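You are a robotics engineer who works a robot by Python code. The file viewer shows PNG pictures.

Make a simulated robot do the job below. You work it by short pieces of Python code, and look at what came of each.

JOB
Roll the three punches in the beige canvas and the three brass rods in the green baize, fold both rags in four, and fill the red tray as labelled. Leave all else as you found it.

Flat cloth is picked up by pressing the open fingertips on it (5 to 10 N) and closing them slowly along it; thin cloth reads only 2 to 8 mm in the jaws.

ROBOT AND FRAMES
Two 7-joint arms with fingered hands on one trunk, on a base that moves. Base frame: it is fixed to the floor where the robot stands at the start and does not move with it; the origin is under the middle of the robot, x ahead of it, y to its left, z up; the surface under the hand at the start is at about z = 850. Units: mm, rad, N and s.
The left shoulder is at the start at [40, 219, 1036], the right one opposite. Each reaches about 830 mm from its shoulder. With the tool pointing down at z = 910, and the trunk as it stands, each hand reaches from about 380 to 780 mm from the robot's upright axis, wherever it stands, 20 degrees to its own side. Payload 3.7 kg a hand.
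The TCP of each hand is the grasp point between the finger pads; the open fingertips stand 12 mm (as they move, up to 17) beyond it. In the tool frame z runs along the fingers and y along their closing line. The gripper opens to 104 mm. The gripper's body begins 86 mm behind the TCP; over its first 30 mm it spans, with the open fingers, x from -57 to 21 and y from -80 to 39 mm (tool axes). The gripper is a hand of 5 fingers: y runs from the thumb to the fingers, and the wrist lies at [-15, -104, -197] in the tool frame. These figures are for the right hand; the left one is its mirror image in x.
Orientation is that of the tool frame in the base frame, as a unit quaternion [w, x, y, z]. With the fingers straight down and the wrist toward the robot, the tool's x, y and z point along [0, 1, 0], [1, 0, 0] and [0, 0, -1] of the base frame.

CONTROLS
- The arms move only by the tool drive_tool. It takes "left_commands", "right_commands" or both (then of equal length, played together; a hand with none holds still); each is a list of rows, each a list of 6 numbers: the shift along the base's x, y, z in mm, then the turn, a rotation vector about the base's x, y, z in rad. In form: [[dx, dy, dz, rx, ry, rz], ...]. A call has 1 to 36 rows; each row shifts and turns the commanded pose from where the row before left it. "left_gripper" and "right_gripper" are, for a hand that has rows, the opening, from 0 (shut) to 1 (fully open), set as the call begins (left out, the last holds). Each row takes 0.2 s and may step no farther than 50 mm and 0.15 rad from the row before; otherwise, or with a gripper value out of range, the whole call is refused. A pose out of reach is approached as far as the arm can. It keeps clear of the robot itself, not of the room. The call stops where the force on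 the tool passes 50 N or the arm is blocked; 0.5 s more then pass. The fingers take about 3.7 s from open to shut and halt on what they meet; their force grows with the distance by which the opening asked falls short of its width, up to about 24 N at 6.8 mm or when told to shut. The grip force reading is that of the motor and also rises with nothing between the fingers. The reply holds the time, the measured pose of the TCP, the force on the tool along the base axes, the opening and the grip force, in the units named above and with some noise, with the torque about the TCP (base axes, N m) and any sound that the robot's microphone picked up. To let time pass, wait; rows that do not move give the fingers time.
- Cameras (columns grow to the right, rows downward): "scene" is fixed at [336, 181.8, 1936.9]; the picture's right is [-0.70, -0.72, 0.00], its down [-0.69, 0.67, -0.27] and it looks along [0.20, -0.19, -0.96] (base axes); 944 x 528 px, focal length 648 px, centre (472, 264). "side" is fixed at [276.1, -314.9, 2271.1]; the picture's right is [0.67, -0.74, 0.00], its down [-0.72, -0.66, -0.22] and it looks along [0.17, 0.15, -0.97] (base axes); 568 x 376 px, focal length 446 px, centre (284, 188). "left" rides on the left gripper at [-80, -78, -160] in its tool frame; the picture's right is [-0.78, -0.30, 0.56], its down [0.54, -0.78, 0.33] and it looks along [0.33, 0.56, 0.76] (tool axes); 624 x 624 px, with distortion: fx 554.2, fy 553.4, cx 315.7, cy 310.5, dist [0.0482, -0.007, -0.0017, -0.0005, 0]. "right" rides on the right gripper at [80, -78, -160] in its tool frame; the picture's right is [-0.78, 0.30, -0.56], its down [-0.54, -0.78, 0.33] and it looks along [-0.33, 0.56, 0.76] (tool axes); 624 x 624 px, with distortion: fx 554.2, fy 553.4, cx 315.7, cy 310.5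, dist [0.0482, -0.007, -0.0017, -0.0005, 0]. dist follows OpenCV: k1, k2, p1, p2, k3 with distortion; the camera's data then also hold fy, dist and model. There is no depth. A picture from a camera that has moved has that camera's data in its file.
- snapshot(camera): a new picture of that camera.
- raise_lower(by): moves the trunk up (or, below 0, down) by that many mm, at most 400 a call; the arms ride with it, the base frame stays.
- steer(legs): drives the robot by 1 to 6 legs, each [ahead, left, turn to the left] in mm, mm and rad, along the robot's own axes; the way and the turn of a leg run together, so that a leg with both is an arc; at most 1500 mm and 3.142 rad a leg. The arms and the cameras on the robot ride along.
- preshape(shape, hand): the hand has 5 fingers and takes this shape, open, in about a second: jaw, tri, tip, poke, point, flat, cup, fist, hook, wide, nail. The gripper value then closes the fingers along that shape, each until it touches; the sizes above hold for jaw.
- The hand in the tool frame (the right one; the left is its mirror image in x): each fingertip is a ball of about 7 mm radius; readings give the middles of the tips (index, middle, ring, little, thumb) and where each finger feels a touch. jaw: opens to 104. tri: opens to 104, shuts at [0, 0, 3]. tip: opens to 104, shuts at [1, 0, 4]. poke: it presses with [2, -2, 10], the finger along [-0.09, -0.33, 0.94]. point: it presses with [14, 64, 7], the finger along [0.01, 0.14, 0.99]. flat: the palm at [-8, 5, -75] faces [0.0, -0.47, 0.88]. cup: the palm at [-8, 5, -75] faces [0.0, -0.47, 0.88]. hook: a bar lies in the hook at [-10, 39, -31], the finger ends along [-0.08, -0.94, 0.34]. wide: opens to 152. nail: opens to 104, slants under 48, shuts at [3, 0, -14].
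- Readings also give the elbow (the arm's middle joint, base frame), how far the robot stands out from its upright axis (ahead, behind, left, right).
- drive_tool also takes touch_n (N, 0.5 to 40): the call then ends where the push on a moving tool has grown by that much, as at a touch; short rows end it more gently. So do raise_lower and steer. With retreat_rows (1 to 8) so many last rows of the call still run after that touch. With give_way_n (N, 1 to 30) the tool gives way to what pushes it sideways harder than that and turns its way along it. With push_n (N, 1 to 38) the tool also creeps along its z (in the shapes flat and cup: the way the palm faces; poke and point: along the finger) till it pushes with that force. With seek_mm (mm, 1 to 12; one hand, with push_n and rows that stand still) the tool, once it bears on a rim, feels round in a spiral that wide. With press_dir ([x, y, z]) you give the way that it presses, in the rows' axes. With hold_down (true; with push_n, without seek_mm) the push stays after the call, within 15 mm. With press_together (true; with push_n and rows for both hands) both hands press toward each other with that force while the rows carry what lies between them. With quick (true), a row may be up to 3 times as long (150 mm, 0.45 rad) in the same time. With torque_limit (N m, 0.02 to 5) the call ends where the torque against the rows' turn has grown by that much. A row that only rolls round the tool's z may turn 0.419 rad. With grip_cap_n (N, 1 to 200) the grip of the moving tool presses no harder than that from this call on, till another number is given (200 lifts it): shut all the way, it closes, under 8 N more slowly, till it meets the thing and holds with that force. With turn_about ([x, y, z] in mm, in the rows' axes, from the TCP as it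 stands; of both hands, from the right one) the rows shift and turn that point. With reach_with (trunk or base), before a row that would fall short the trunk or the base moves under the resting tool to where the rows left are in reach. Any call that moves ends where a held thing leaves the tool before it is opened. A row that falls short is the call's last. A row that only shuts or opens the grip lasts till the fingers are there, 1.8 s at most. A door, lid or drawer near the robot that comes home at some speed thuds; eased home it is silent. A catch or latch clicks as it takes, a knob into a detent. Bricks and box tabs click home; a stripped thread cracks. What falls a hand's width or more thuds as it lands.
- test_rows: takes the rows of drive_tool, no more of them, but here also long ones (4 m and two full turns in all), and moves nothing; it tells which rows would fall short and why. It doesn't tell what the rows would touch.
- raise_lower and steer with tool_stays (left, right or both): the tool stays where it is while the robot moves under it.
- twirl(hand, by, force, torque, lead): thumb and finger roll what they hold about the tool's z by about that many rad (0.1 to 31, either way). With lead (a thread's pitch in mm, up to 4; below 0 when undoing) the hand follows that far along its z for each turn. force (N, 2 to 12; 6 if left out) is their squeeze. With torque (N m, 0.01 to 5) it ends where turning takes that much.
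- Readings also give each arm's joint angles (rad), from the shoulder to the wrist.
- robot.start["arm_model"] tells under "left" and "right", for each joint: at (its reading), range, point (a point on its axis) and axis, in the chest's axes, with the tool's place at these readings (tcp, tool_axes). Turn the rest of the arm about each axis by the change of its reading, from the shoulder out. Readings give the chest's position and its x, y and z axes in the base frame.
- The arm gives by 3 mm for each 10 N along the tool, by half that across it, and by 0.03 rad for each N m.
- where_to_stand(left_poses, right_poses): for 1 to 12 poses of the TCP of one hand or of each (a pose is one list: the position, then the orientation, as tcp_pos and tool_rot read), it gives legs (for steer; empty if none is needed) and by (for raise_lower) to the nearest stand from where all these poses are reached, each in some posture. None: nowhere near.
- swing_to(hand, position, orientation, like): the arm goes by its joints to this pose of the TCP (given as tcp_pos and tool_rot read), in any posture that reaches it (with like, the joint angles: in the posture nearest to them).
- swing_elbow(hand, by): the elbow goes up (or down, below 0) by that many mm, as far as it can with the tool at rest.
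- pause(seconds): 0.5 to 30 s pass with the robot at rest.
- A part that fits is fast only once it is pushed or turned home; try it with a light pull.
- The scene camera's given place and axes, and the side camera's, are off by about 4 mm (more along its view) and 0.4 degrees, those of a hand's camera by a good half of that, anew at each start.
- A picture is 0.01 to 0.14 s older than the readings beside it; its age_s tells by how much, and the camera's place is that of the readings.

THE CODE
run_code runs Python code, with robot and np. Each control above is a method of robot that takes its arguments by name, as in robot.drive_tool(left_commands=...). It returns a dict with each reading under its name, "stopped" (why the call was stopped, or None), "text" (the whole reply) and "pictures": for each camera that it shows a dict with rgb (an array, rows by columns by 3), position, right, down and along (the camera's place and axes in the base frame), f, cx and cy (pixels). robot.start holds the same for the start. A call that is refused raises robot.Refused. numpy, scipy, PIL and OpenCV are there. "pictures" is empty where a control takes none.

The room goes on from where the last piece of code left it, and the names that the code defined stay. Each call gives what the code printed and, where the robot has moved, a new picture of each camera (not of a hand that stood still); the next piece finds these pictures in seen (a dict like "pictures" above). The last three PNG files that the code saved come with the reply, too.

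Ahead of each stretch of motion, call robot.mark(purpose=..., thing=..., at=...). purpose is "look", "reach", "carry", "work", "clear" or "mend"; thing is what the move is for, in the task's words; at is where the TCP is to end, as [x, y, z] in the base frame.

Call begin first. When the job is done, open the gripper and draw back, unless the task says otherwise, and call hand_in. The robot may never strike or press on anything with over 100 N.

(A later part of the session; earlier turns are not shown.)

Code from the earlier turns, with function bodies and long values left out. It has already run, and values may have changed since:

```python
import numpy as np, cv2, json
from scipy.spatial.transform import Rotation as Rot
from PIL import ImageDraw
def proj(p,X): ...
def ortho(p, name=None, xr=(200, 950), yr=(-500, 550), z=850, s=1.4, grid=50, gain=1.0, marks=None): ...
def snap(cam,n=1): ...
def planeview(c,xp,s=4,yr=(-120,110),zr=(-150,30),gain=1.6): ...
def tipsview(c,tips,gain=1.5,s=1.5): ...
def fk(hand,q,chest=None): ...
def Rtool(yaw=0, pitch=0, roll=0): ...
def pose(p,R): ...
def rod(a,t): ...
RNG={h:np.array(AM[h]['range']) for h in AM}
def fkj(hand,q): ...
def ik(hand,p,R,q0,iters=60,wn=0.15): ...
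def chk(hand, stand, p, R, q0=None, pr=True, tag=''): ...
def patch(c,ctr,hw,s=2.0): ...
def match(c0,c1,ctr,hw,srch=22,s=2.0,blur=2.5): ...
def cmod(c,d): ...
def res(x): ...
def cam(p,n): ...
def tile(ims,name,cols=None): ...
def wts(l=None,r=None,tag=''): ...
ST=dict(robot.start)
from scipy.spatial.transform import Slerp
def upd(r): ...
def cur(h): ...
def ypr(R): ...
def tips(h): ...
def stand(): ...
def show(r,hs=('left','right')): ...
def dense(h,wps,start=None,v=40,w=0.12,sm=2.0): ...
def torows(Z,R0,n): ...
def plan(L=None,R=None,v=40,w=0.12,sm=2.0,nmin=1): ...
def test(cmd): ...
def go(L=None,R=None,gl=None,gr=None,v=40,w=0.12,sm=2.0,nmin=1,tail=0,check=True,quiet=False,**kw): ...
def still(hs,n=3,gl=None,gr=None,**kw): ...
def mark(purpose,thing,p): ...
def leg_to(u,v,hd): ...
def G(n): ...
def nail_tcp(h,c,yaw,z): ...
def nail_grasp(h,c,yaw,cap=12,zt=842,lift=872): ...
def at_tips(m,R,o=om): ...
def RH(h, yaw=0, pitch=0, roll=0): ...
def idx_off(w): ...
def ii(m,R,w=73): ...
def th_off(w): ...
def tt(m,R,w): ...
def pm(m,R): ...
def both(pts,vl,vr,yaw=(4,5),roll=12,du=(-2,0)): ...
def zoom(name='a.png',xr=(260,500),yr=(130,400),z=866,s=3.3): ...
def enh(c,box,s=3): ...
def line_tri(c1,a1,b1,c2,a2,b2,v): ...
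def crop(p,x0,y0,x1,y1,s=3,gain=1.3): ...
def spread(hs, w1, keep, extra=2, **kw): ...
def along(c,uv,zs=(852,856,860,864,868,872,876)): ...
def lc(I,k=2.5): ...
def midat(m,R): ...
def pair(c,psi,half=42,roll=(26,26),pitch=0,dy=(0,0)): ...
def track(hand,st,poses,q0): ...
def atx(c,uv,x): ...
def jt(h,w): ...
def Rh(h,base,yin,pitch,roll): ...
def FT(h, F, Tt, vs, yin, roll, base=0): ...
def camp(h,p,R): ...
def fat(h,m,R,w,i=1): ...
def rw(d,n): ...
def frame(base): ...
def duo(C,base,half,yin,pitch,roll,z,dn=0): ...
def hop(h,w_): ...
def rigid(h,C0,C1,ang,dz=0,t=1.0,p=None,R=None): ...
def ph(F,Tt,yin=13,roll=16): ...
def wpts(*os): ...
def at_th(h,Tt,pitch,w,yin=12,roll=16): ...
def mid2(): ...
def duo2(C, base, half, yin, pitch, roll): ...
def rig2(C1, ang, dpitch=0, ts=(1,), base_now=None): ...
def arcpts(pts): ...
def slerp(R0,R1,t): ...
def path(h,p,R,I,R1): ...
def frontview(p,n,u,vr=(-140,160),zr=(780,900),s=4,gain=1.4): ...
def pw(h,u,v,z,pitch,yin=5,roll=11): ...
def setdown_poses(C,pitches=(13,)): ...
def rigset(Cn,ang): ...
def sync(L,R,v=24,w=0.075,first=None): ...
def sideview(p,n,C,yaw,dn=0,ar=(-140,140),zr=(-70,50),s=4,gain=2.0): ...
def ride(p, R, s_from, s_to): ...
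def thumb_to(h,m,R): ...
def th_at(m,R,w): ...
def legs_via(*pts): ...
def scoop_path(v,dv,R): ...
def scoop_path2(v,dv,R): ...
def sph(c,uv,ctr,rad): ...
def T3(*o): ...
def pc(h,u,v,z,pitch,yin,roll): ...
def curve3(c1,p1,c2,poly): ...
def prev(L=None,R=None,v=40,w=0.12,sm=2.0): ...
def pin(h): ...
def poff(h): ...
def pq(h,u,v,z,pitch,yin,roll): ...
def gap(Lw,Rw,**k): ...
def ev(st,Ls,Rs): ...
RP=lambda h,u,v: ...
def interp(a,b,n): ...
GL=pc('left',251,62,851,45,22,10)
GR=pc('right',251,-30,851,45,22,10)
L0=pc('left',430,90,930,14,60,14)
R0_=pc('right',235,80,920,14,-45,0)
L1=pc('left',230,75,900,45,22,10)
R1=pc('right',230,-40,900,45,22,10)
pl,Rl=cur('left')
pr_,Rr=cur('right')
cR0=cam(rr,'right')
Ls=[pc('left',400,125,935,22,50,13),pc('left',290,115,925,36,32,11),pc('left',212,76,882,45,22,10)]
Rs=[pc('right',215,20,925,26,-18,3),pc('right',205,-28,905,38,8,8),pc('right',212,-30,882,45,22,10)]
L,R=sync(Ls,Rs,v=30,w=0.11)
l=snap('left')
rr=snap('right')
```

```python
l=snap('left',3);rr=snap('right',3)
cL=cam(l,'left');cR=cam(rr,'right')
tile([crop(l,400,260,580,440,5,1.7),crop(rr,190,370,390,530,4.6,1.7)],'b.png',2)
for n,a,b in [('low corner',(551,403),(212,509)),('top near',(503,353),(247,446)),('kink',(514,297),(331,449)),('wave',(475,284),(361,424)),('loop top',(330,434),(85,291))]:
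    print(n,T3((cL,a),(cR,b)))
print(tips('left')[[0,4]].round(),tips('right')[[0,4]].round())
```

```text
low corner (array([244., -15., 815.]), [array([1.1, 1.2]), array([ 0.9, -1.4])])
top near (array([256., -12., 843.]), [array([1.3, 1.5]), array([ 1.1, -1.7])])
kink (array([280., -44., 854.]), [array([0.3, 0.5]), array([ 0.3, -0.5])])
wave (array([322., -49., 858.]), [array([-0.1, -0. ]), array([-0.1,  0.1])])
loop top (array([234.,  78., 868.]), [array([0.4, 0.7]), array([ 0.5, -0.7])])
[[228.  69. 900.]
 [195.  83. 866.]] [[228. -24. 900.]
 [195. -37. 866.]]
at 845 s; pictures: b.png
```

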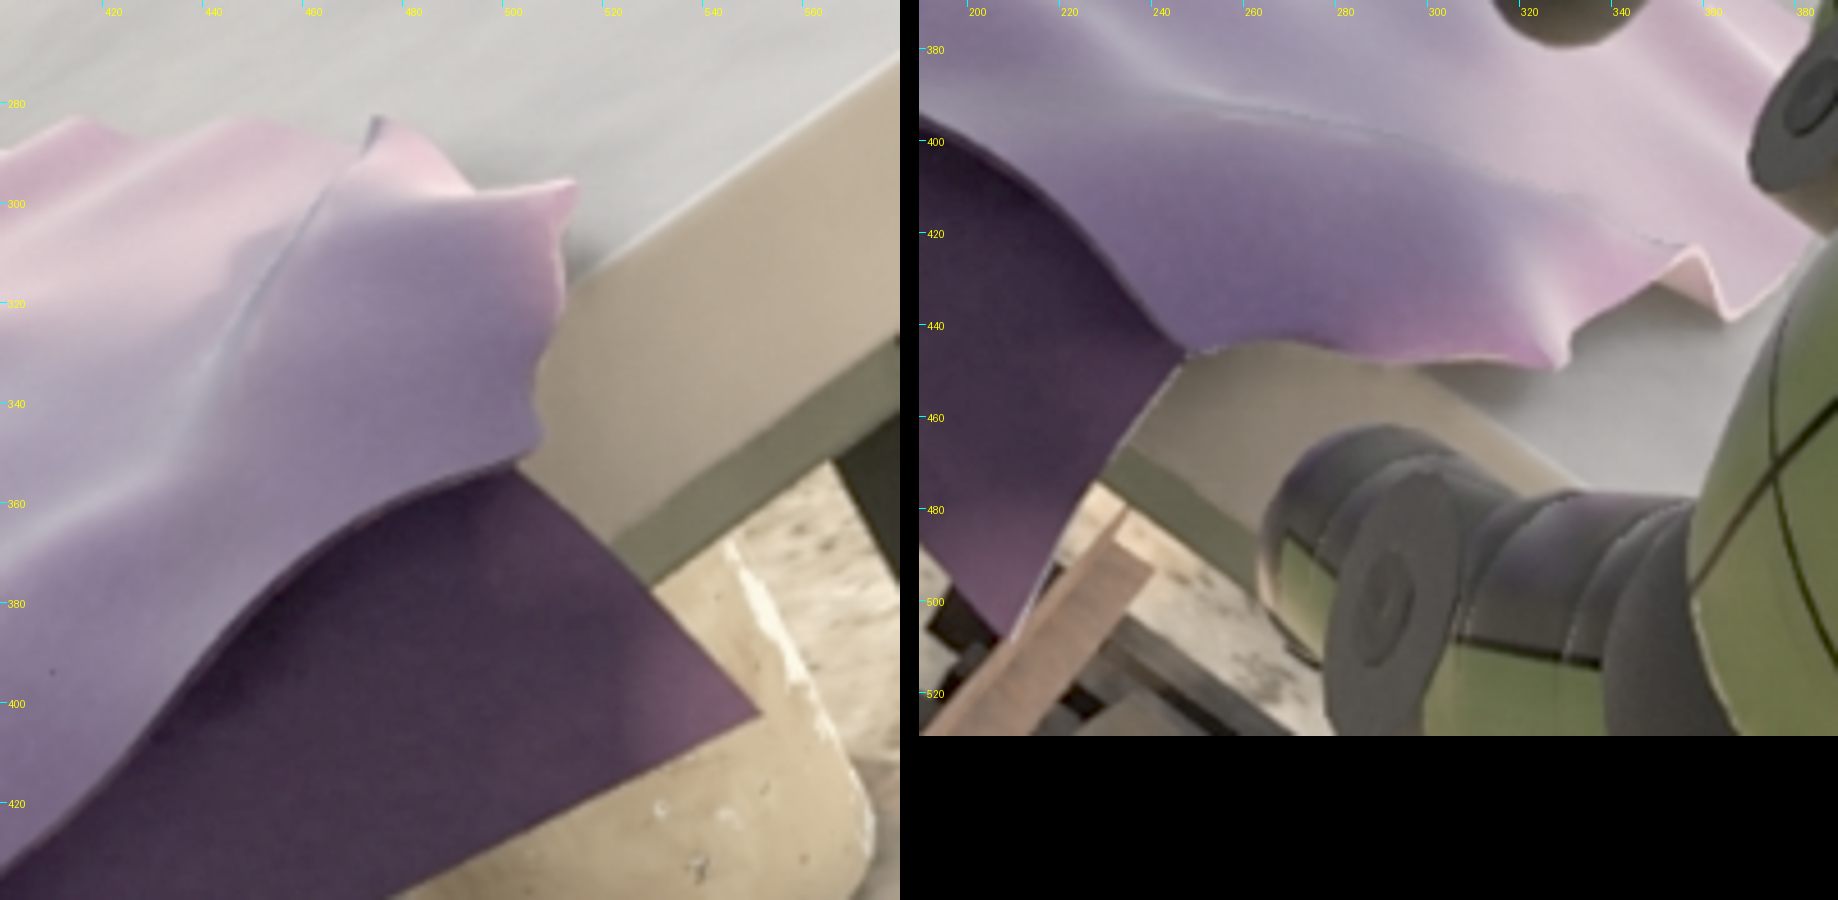

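```python
s0=cam(robot.start['pictures']['scene'],'scene'); d0=cam(robot.start['pictures']['side'],'side')
tile([ortho(s0,None,xr=(240,900),yr=(-180,780),s=1.0,gain=1.3),ortho(d0,None,xr=(240,900),yr=(-180,780),s=1.0,gain=1.3)],'a.png',2)
sc=cam(snap('scene',6),'scene'); sd=cam(snap('side',6),'side')
tile([ortho(c,None,xr=(220,360),yr=(-70,100),z=854,s=5.5,grid=20,gain=1.6) for c in (sc,sd)],'b.png',2)
tile([crop(cR0,250,260,380,480,4,1.6),crop(rr,50,260,390,530,3.3,2.2)],'c.png',2)
```

```text
at 845 s; pictures: a.png, b.png
```

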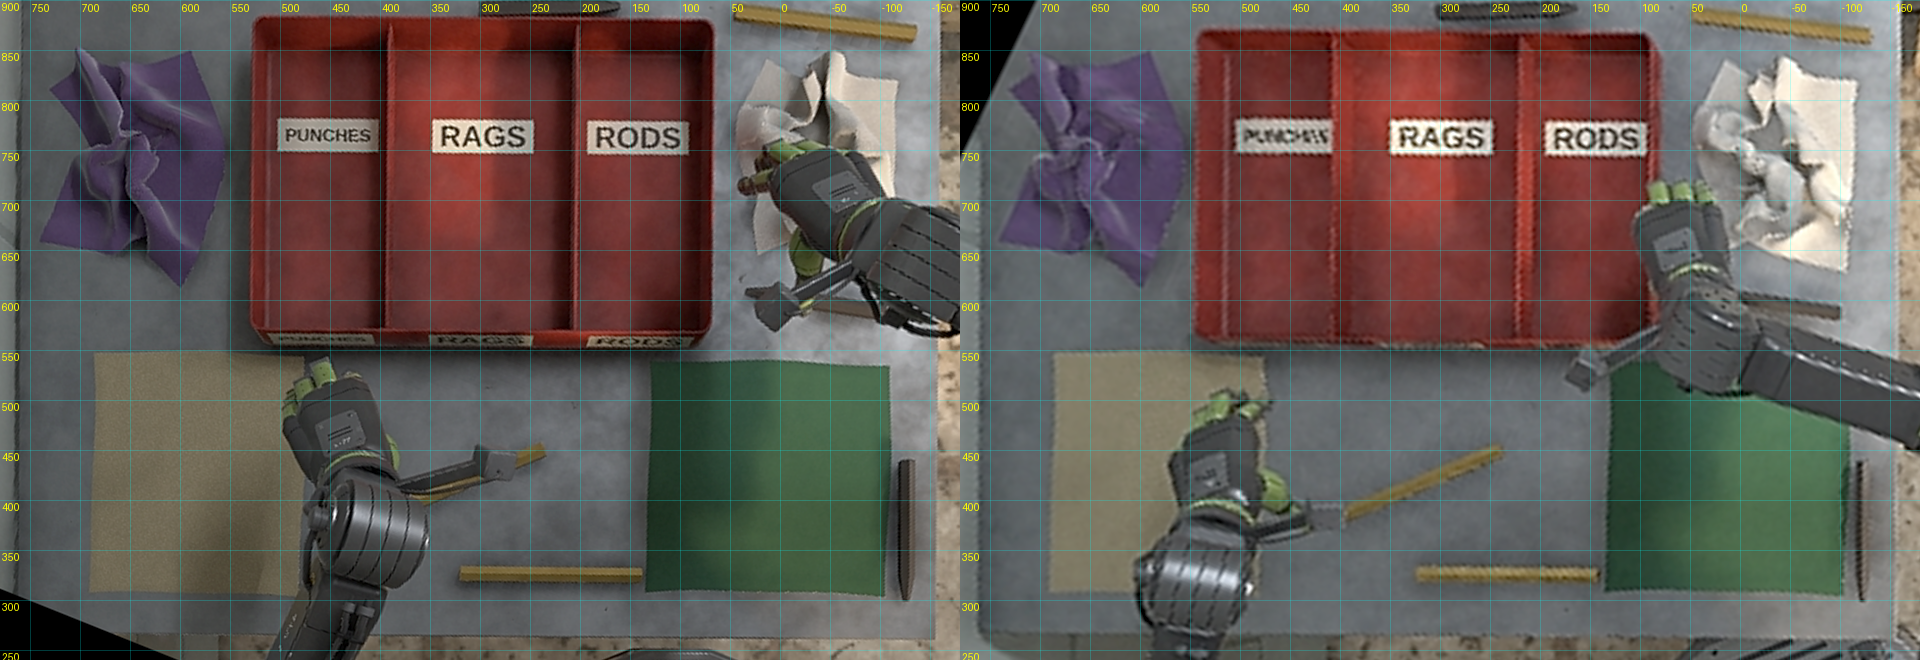

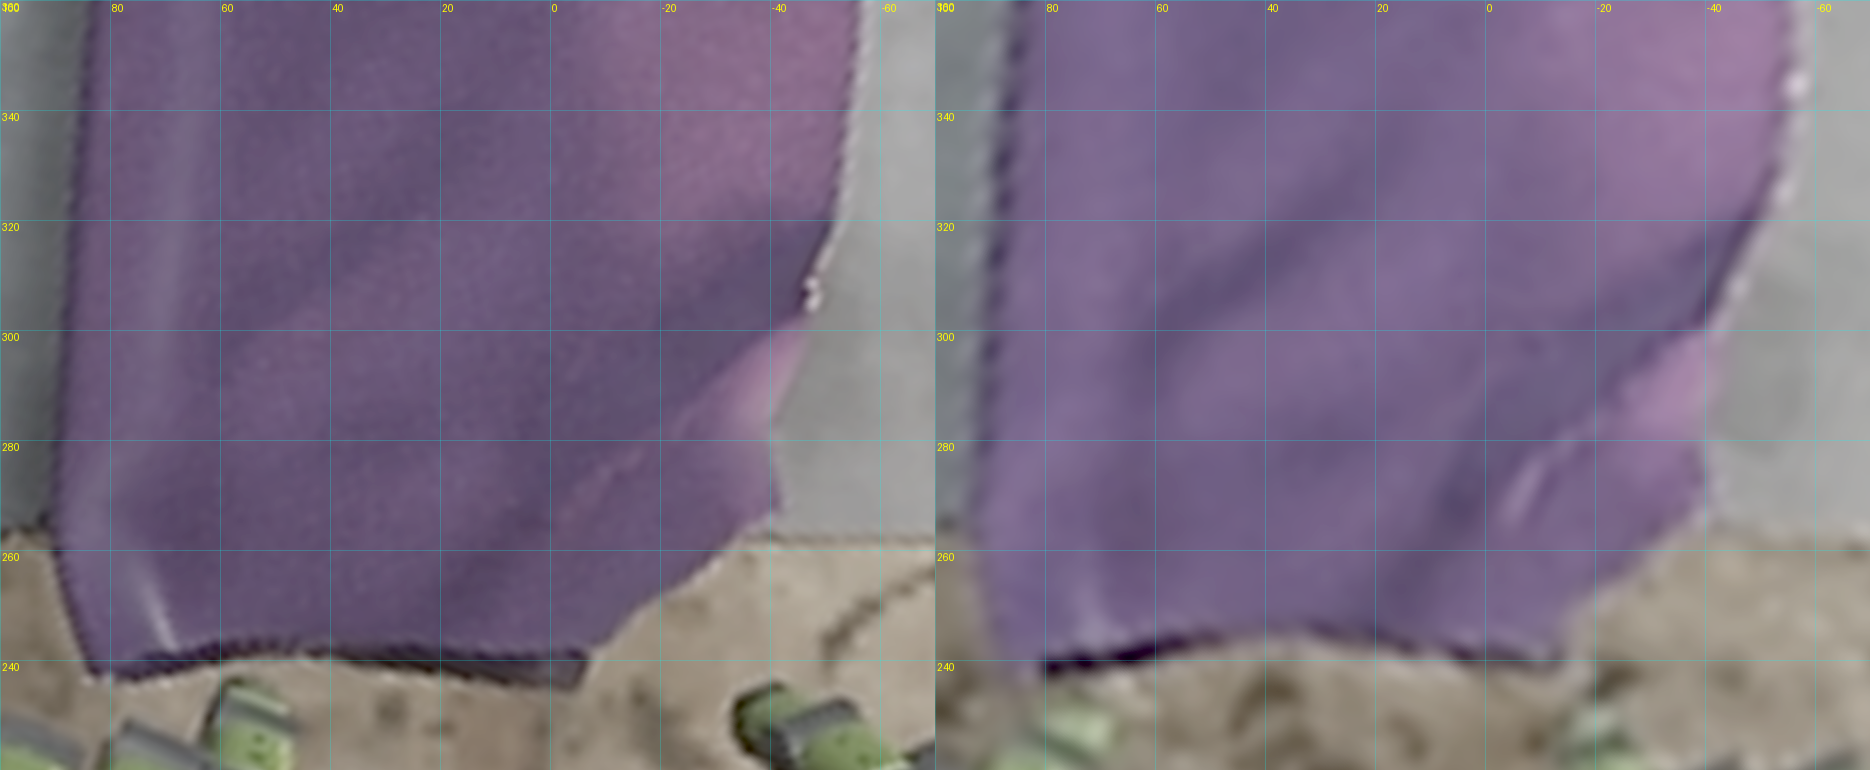

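```python
def rayd(c,uv):
    K=np.array([[c['f'],0,c['cx']],[0,c.get('fy',c['f']),c['cy']],[0,0,1]],float)
    d=np.array(c.get('dist',[0]*5),float)
    x,y=cv2.undistortPoints(np.array([[uv]],float),K,d)[0,0]
    D=np.array(c['right'])*x+np.array(c['down'])*y+np.array(c['along']); return np.array(c['position'],float),D/np.linalg.norm(D)
def hit(c,uv,ax,val):
    o,D=rayd(c,uv); return np.round(o+D*(val-o[ax])/D[ax],1)
print(cR['position'],cL['position'],cR0['position'])
def over(c,lines,box,s,gain=1.6):
    I=crop(c,*box,s,gain); D=ImageDraw.Draw(I)
    for P,col in lines:
        uv=proj(c,np.array(P,float)); D.line([((x+.5-box[0])*s,(y+.5-box[1])*s) for x,y in uv],fill=col,width=1)
    return I
E=[[262,v,850] for v in np.linspace(-100,150,30)]; E2=[[262,v,825] for v in np.linspace(-100,150,30)]
tile([over(cR,[(E,'red'),(E2,'yellow')],(0,230,400,560),2.4),over(cL,[(E,'red'),(E2,'yellow')],(224,230,624,560),2.4),over(cR0,[(E,'red'),(E2,'yellow')],(0,230,400,560),2.4)],'a.png',2)
for uv in [(212,509),(170,462),(140,428),(110,398),(76,352)]: print('low R',uv,hit(cR,uv,0,238),hit(cR,uv,0,243))
for uv in [(551,403),(480,438),(430,464),(385,482)]: print('low L',uv,hit(cL,uv,0,238),hit(cL,uv,0,243))
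for uv in [(247,446),(210,407),(150,380),(108,345),(103,310),(85,291)]: print('top R',uv,hit(cR,uv,0,242))
for uv in [(503,353),(470,366),(430,402),(385,447),(360,449),(330,434),(313,450)]: print('top L',uv,hit(cL,uv,0,242))
```

```text
[ 27.59661401 -50.94974873 952.6       ] [ 26.83462281  95.9520871  950.8       ] [ 195.94536889  219.61617065 1051.2       ]
low R (212, 509) [238.  -16.3 818.2] [243.  -15.5 815. ]
low R (170, 462) [238.    9.7 824.1] [243.   11.1 821.1]
low R (140, 428) [238.   28.8 828.7] [243.   30.7 825.7]
low R (110, 398) [238.   47.4 831.8] [243.   49.8 829. ]
low R (76, 352) [238.   71.6 840.2] [243.   74.5 837.5]
low L (551, 403) [238.  -12.4 819.7] [243.  -14.9 816.6]
low L (480, 438) [238.   24.1 826.4] [243.   22.4 823.4]
low L (430, 464) [238.   48.8 830.4] [243.   47.7 827.6]
low L (385, 482) [238.  69. 836.] [243.   68.4 833.2]
top R (247, 446) [242.  -14.7 848.3]
top R (210, 407) [242.    7.6 853.1]
top R (150, 380) [242.   37.  847.4]
top R (108, 345) [242.   61.9 849.6]
top R (103, 310) [242.   71.7 861.7]
top R (85, 291) [242.   83.5 864.3]
top L (503, 353) [242.   -5.8 850.1]
top L (470, 366) [242.   10.4 854. ]
top L (430, 402) [242.   34.  851.2]
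top L (385, 447) [242.   60.8 846.5]
top L (360, 449) [242.   70.2 852.3]
top L (330, 434) [242.   77.4 865.2]
top L (313, 450) [242.   86.7 863.7]
at 845 s; pictures: a.png
```

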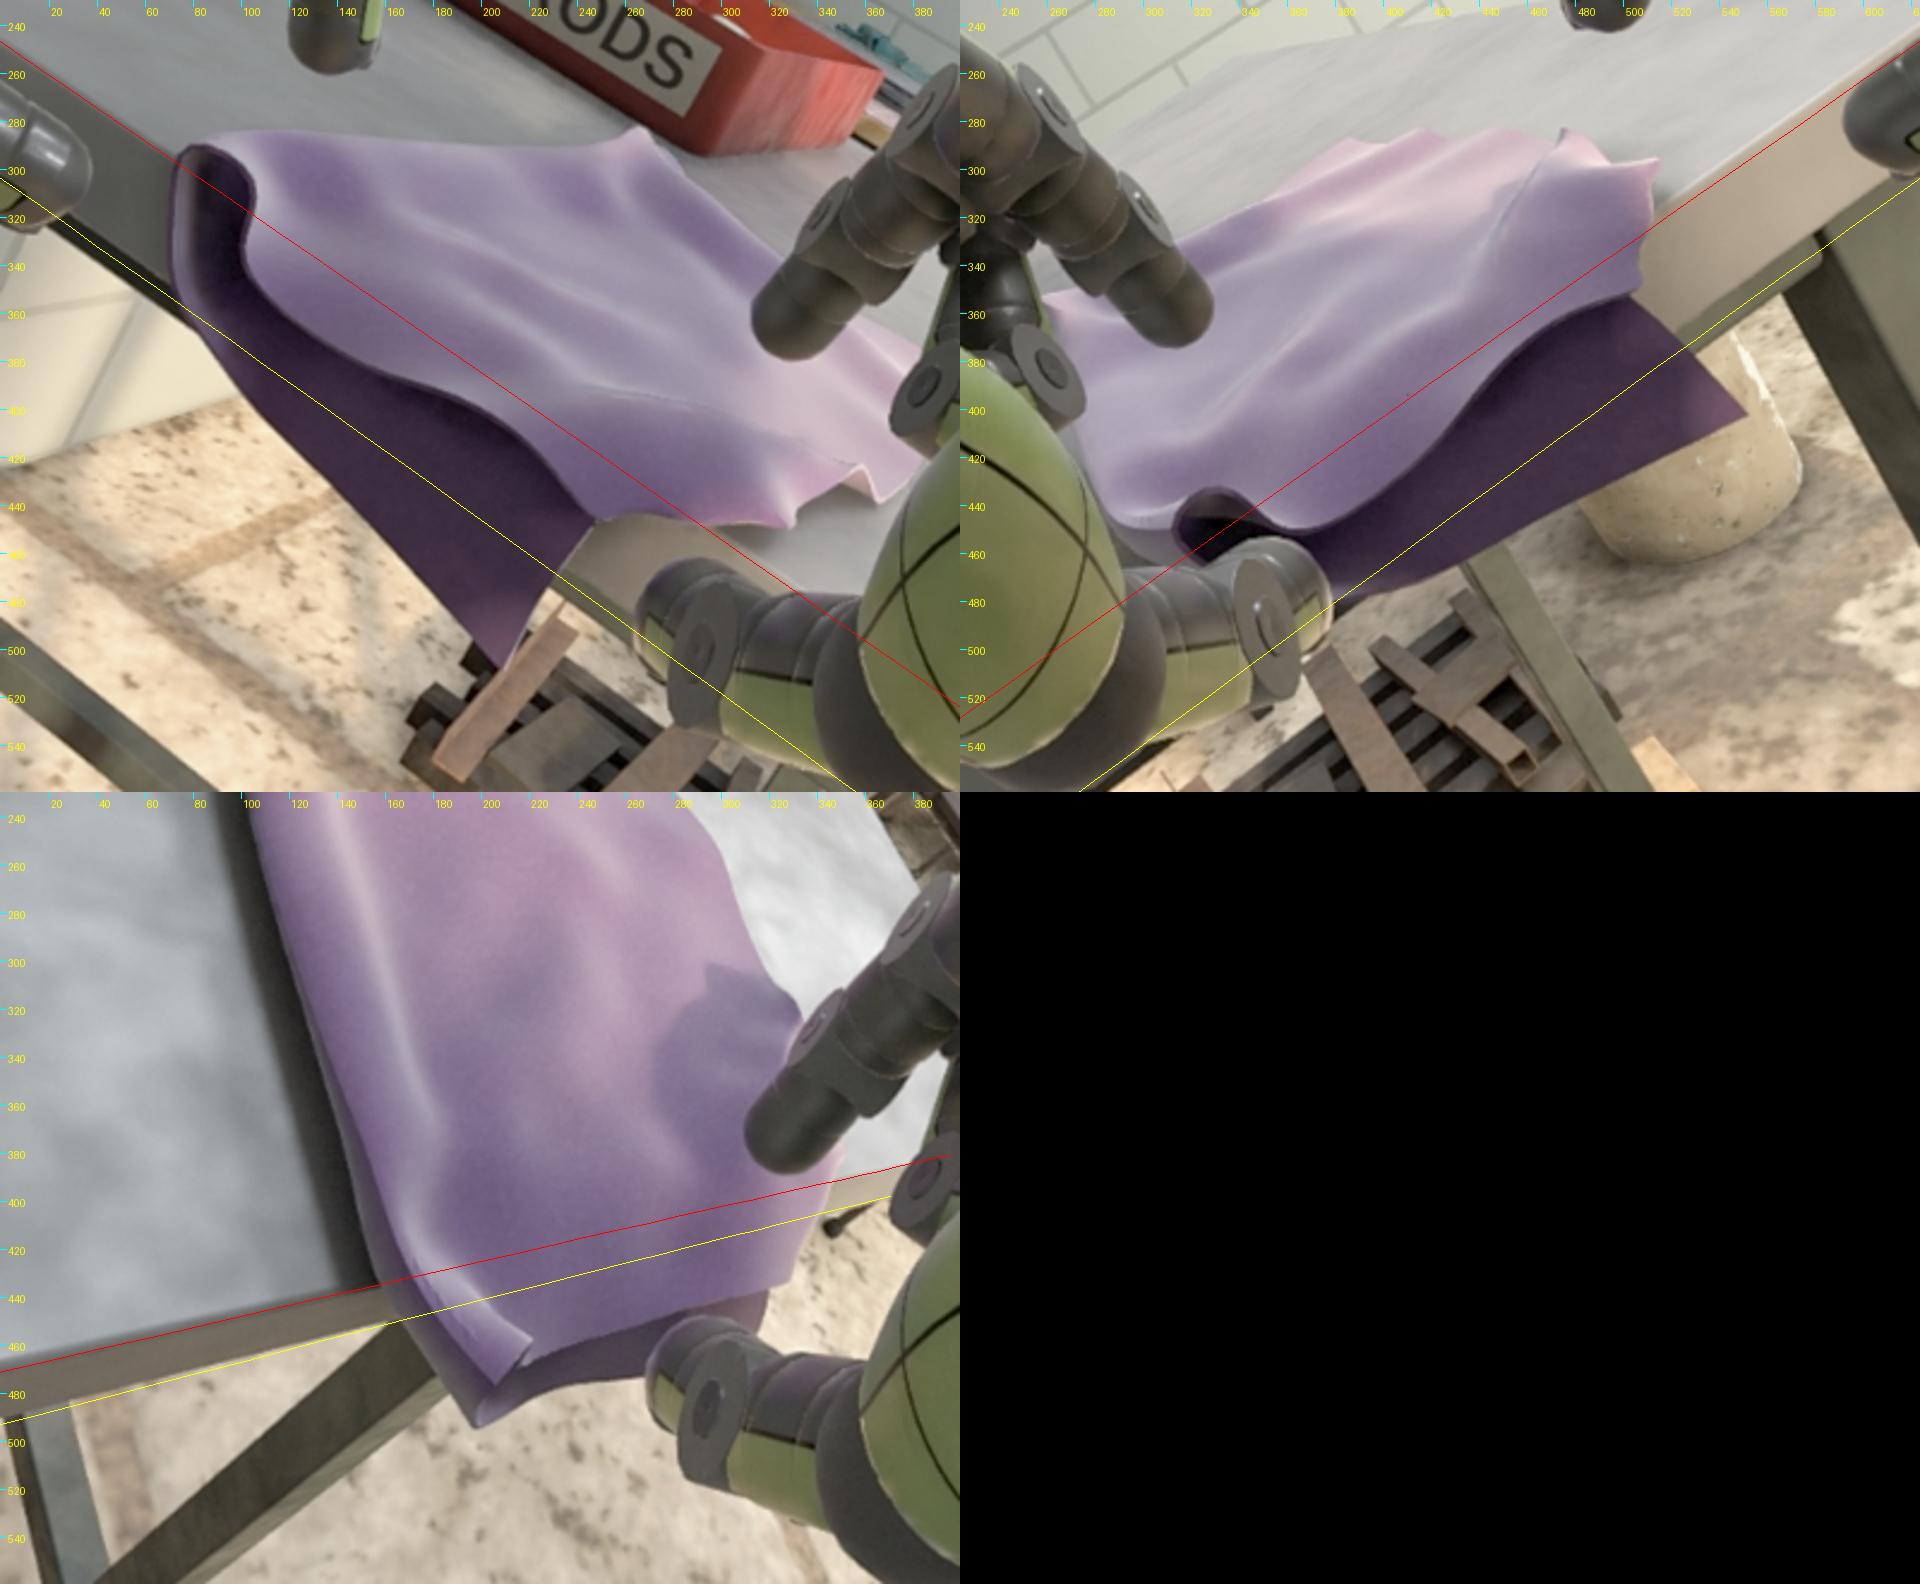

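```python
RLg=RH('left',22,55,10); RRg=RH('right',22,55,10)
print(RLg[:,1].round(2),RRg[:,1].round(2))
mark('reach','purple rag',(258,37,853))
Ls=[th_at((208,80,828),RLg,54),th_at((226,77,821),RLg,54),th_at((252,76,822),RLg,54)+(10,)]
Rs=[th_at((208,-12,814),RRg,66),th_at((226,-4,804),RRg,66),th_at((252,-3,805),RRg,66)+(10,)]
L,R=sync(Ls,Rs,v=10,w=0.05)
for W,w_ in ((L,54),(R,66)): print([np.round(x[0]+x[1]@np.array([0,w_/2+7,3])).tolist() for x in W],[round(x[2],1) for x in W])
prev(L,R)
r=go(L,R,gl=54/104,gr=66/104,touch_n=None) if False else go(L,R,gl=54/104,gr=66/104)
l=snap('left');rr=snap('right')
tile([crop(l,0,0,624,624,1.5),crop(rr,0,0,624,624,1.5)],'b.png',2)
print(tips('left')[[0,4]].round(),tips('right')[[0,4]].round())
```

```text
[ 0.53 -0.21  0.82] [0.53 0.21 0.82]
[[245.0, 65.0, 884.0], [263.0, 62.0, 877.0], [289.0, 61.0, 878.0]] [np.float64(-5.0), np.float64(-2.2), np.float64(-2.6)]
[[252.0, 6.0, 880.0], [270.0, 14.0, 870.0], [296.0, 15.0, 871.0]] [np.float64(-5.0), np.float64(-2.2), np.float64(-2.6)]
left err 0.0 margin 0.11 elbows [[-184, 383, 874], [-191, 380, 875], [-204, 358, 872], [-183, 353, 864], [-160, 355, 859]]
right err 0.0 margin 0.22 elbows [[-40, -428, 1027], [-81, -409, 971], [-111, -375, 924], [-119, -344, 899], [-127, -318, 882]]
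cam dist [146, 144, 137, 130, 123, 115, 111, 110, 109] tcp dist [108, 105, 96, 88, 79, 71, 67, 66, 65]
t 847.8 stopped None stand [-173.   57.   -8. 1158.] {'right_touch': [None, None, [-28.3, -7.6, -33.2], None, None], "left joints allow a turn about the tool's z of": [2.269, -0.349], "right joints allow a turn about the tool's z of": [2.967, -2.269]}
  left [269.3  69.2 852.2] ypr [-22.4  54.8  -9.8] F [-0.8 -1.2 -1.9] M [-0.13 -0.27  0.3 ] w 52.8 gf 0.2 el [-161.  351.  857.] q [-0.28  0.26 -0.35  2.06 -0.24 -0.11  0.47]
  right [273.3   5.2 839.5] ypr [22.  55.4  9.9] F [-1.  -0.3  1.5] M [-0.09  0.06 -0.03] w 63.3 gf 0.2 el [  57. -357. 1035.] q [ 1.14  0.58 -2.15  1.88 -1.1  -1.11  2.36]
[[290.  59. 878.]
 [252.  76. 821.]] [[297.  15. 870.]
 [253.  -2. 805.]]
at 848 s; pictures: scene, right, left, side, b.png
```

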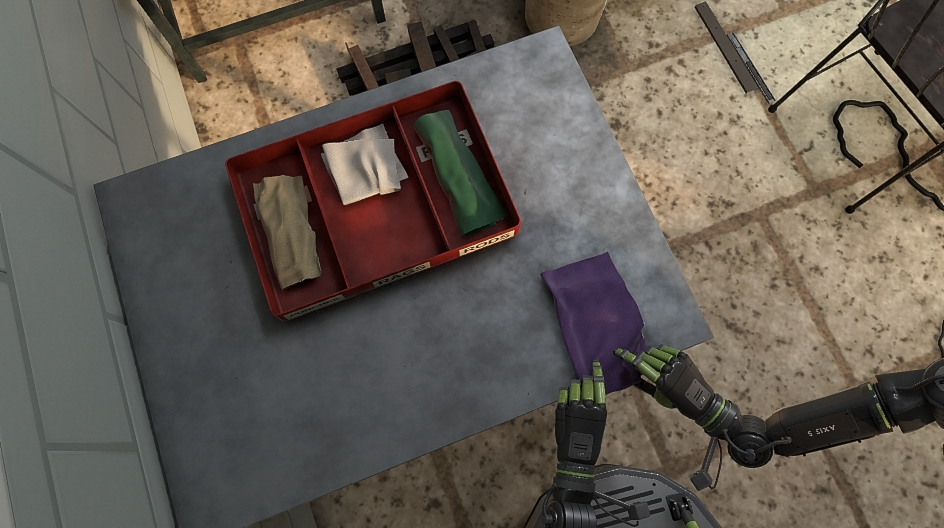

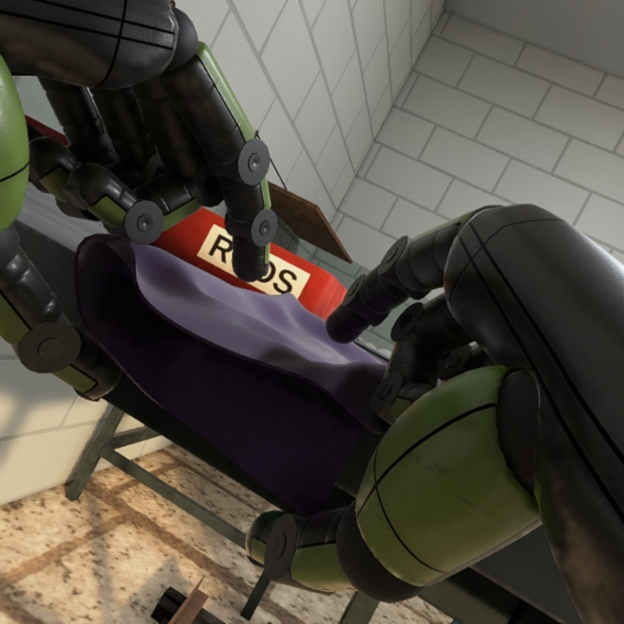

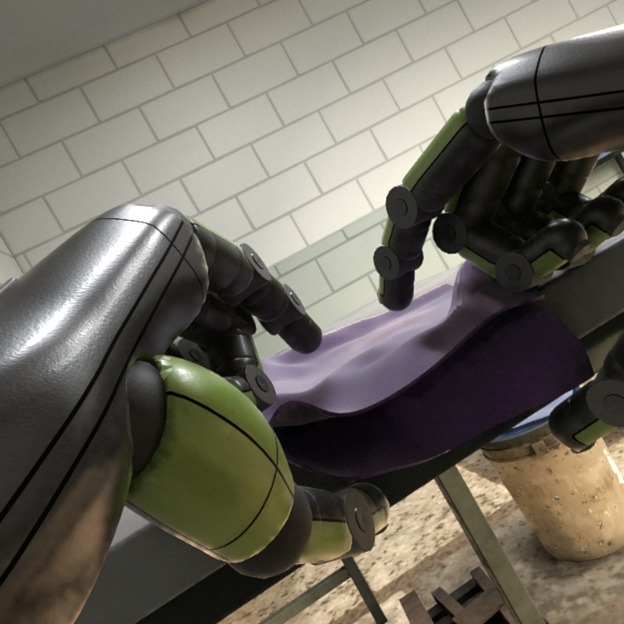

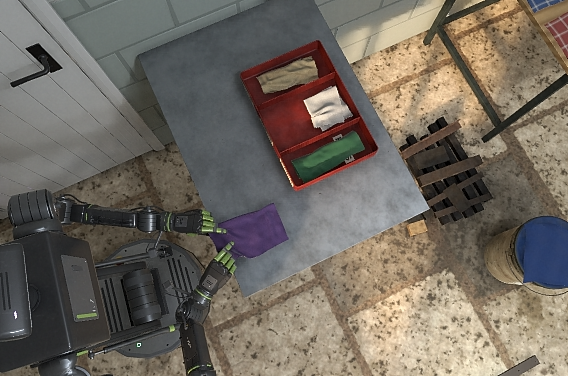

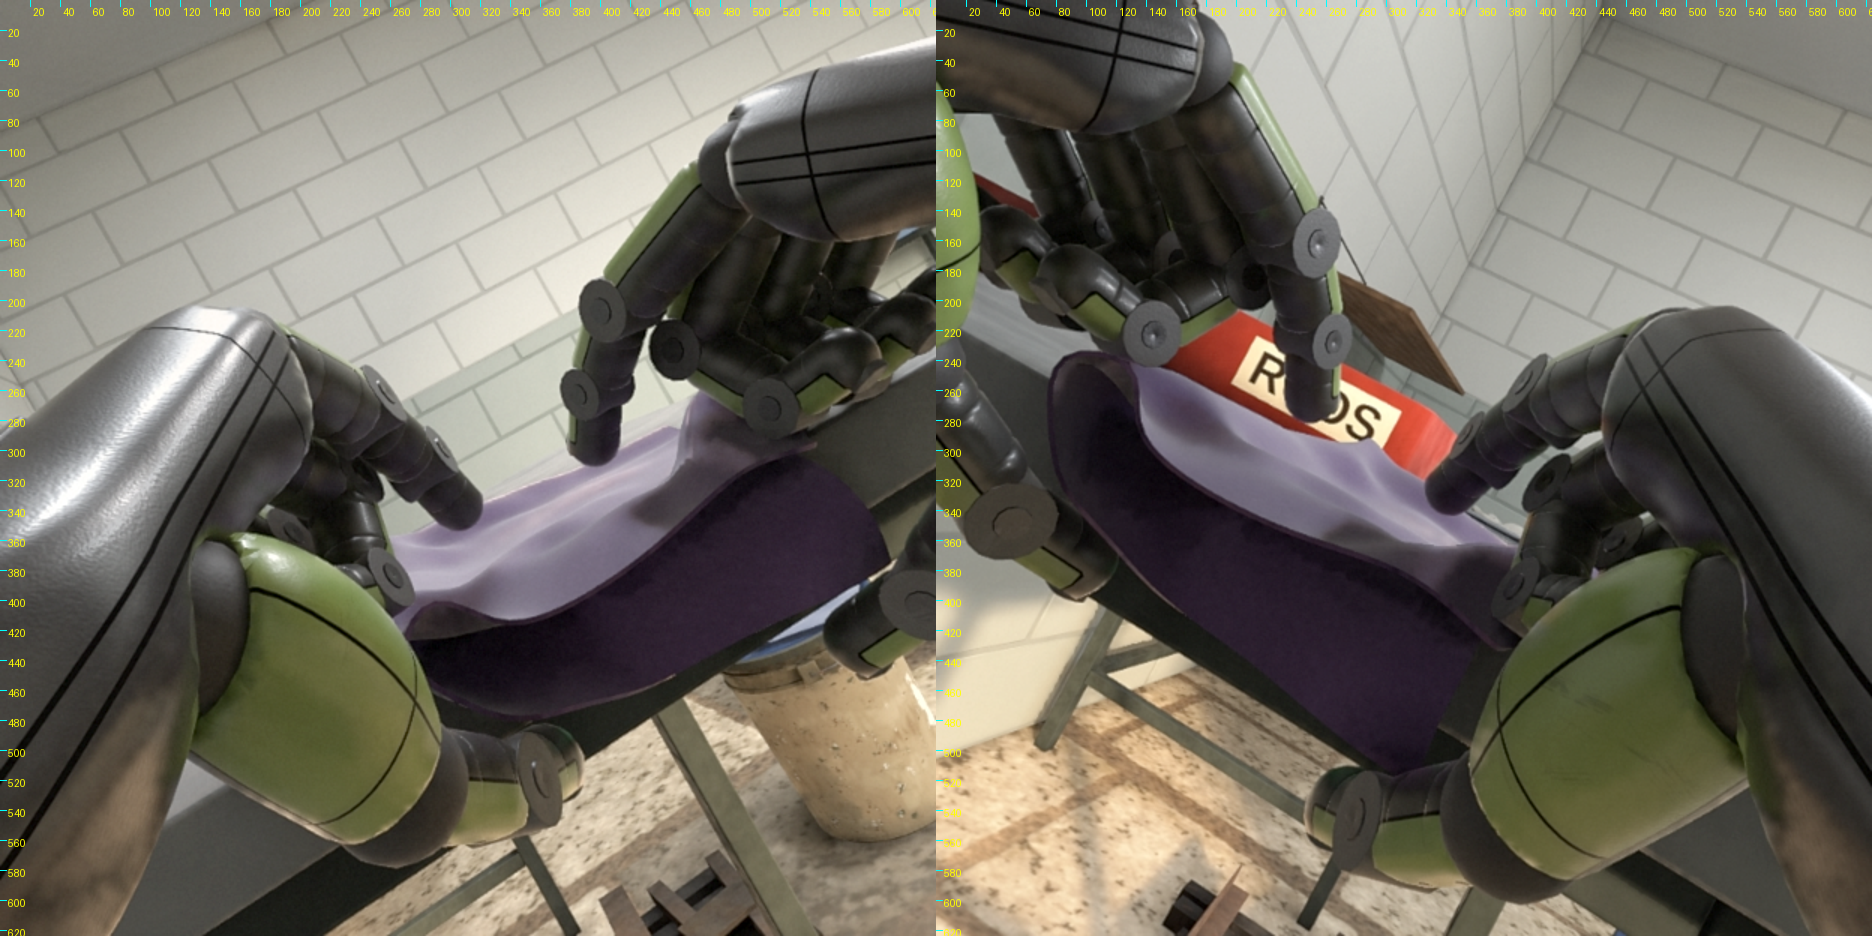

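```python
l=snap('left',3);rr=snap('right',3)
cL=cam(l,'left');cR=cam(rr,'right')
tile([crop(l,380,220,624,470,3.8,2.0),crop(rr,220,310,440,580,3.5,2.0)],'b.png',2)
zoom('a.png',xr=(200,400),yr=(-100,130),z=856,s=4)
print(tips('left').round(),tips('right').round())
for uv in [(545,295),(520,303),(470,335),(400,385),(360,408),(300,403),(272,422)]: print('top L',uv,hit(cL,uv,0,244))
for uv in [(385,432),(330,392),(280,367),(200,335),(140,290),(130,255),(90,238),(77,280)]: print('top R',uv,hit(cR,uv,0,244))
for uv in [(593,372),(545,392),(450,450),(350,478),(290,458)]: print('low L',uv,hit(cL,uv,0,241))
for uv in [(300,512),(230,460),(160,405),(90,330)]: print('low R',uv,hit(cR,uv,0,241))
```

```text
[[290.  59. 878.]
 [240. 100. 875.]
 [240. 119. 876.]
 [241. 130. 878.]
 [252.  76. 821.]] [[297.  15. 870.]
 [243. -25. 862.]
 [244. -43. 862.]
 [245. -58. 863.]
 [253.  -2. 805.]]
top L (545, 295) [244.   -9.  852.9]
top L (520, 303) [244.    0.  854.8]
top L (470, 335) [244.   20.2 854.2]
top L (400, 385) [244.   48.2 851.9]
top L (360, 408) [244.   62.6 852.2]
top L (300, 403) [244.   77.8 862.7]
top L (272, 422) [244.   87.7 862.1]
top R (385, 432) [244.  -20.8 851.5]
top R (330, 392) [244.   -1.5 853.6]
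top R (280, 367) [244.   15.2 852.6]
top R (200, 335) [244.  42. 849.]
top R (140, 290) [244.   66.4 851.8]
top R (130, 255) [244.   75.  859.9]
top R (90, 238) [244.   89.9 858.4]
top R (77, 280) [244.   86.8 844.6]
low L (593, 372) [241.   -8.8 824.5]
low L (545, 392) [241.    8.9 827.3]
low L (450, 450) [241.   45.1 827.8]
low L (350, 478) [241.   75.8 836.7]
low L (290, 458) [241.   88.2 850.9]
low R (300, 512) [241.  -10.5 820.2]
low R (230, 460) [241.   14.4 822.2]
low R (160, 405) [241.   41.3 825.2]
low R (90, 330) [241.   73.  833.7]
at 848 s; pictures: b.png, a.png
```

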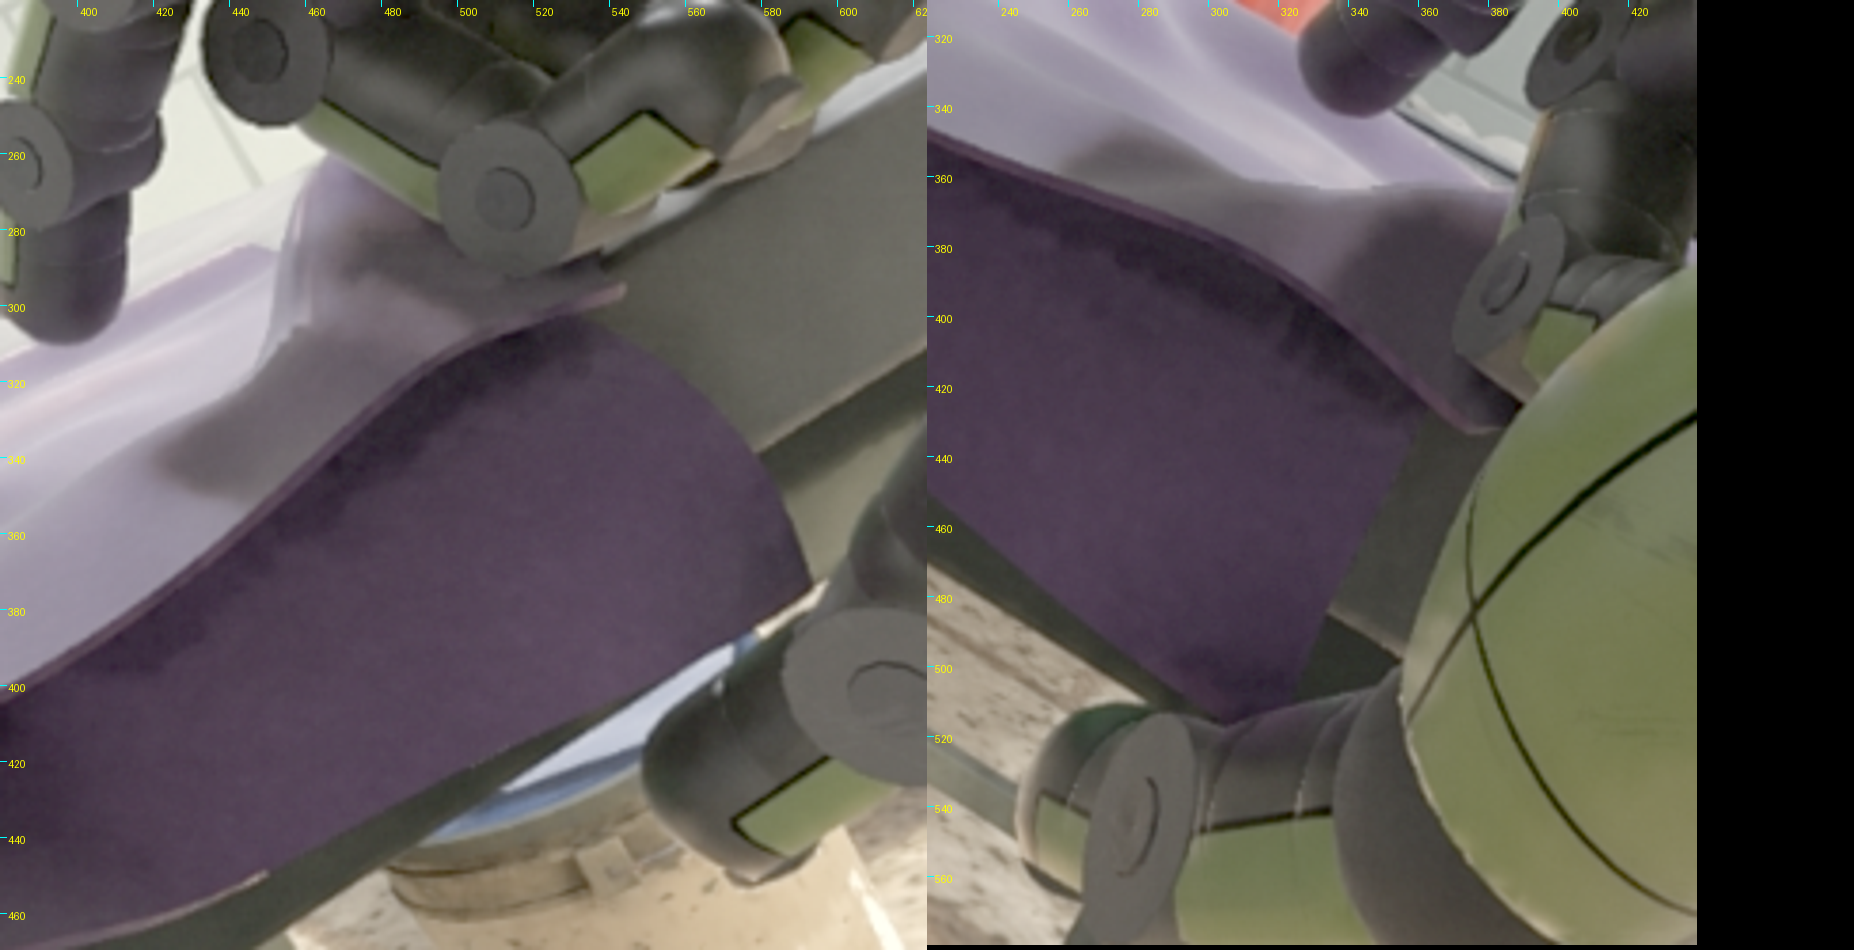

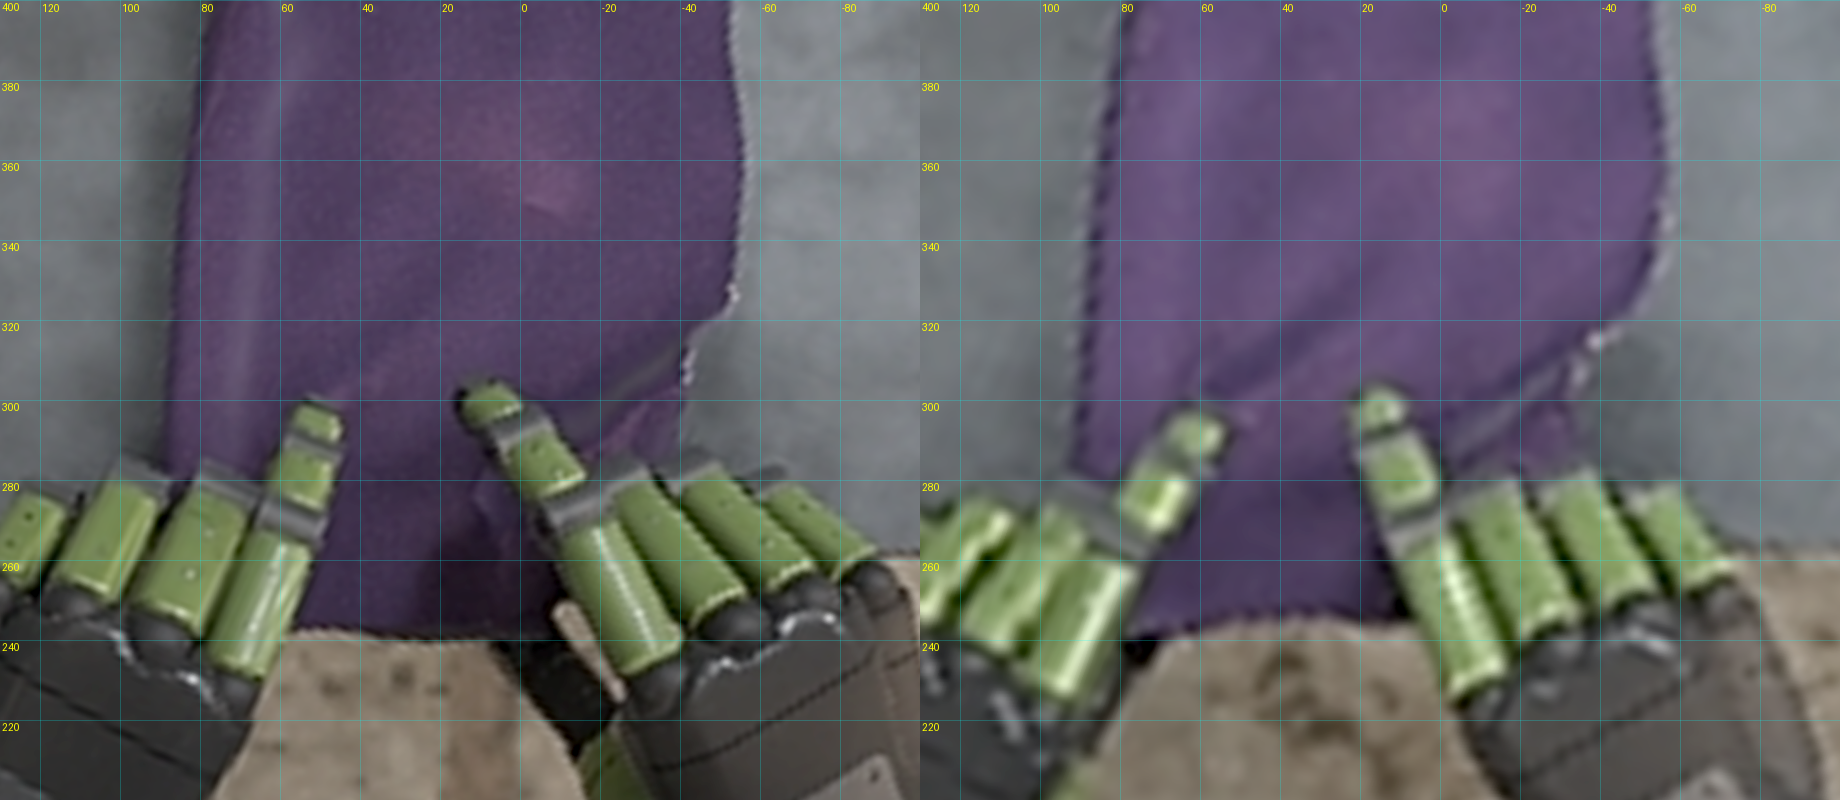

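```python
print(T3((cL,(544,296)),(cR,(378,432))), T3((cL,(593,372)),(cR,(320,522))))
Ls=[th_at((251,76,826),RLg,46)+(-2,),th_at((249,77,833),RLg,34)+(-2,),th_at((247,77,838),RLg,26)+(-2,)]
Rs=[th_at((250,-3,812),RRg,56)+(-2,),th_at((249,-4,826),RRg,42)+(-2,),th_at((247,-5,838),RRg,26)+(-2,)]
print([np.round(x[0]-cur('right')[0],1) for x in Rs],[np.round(x[0]-cur('left')[0],1) for x in Ls])
r=go(Ls,Rs,gl=26/104,gr=26/104,sm=0,tail=1)
l=snap('left',2);rr=snap('right',2)
tile([crop(l,200,200,624,560,2.2,1.8),crop(rr,0,200,424,560,2.2,1.8)],'b.png',2)
zoom('a.png',xr=(200,400),yr=(-100,130),z=856,s=4)
print(tips('left')[[0,4]].round(),tips('right')[[0,4]].round())
```

```text
(array([262., -19., 849.]), [array([0.7, 1.4]), array([ 1. , -1.5])]) (array([254., -17., 818.]), [array([2.4, 3.6]), array([ 2.6, -4.1])])
[array([-6. , -1.8,  3.5]), array([-10.7,  -4.3,  11.8]), array([-17. ,  -7. ,  17.2])] [array([-3.7,  1.4,  0.7]), array([-8.9,  3.7,  2.8]), array([-13. ,   4.5,   4.5])]
t 849.7 stopped None stand [-173.   57.   -8. 1160.] {"left joints allow a turn about the tool's z of": [2.269, -0.349], "right joints allow a turn about the tool's z of": [2.967, -2.269]}
  left [256.3  74.6 857. ] ypr [-21.1  55.2 -10.7] F [-0.8 -1.3 -2. ] M [-0.12 -0.28  0.3 ] w 23.1 gf 0.2 el [-179.  352.  862.] q [-0.33  0.25 -0.34  2.1  -0.25 -0.09  0.46]
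  right [256.1  -1.9 856.9] ypr [21.4 54.9 10.6] F [-0.4 -0.3  0.7] M [-0.07  0.06  0.01] w 18.5 gf 1.5 el [  50. -371. 1046.] q [ 1.17  0.64 -2.17  1.98 -1.09 -1.13  2.32]
[[270.  69. 871.]
 [247.  78. 838.]] [[264.   3. 865.]
 [249.  -5. 842.]]
at 850 s; pictures: scene, right, left, side, b.png, a.png
```

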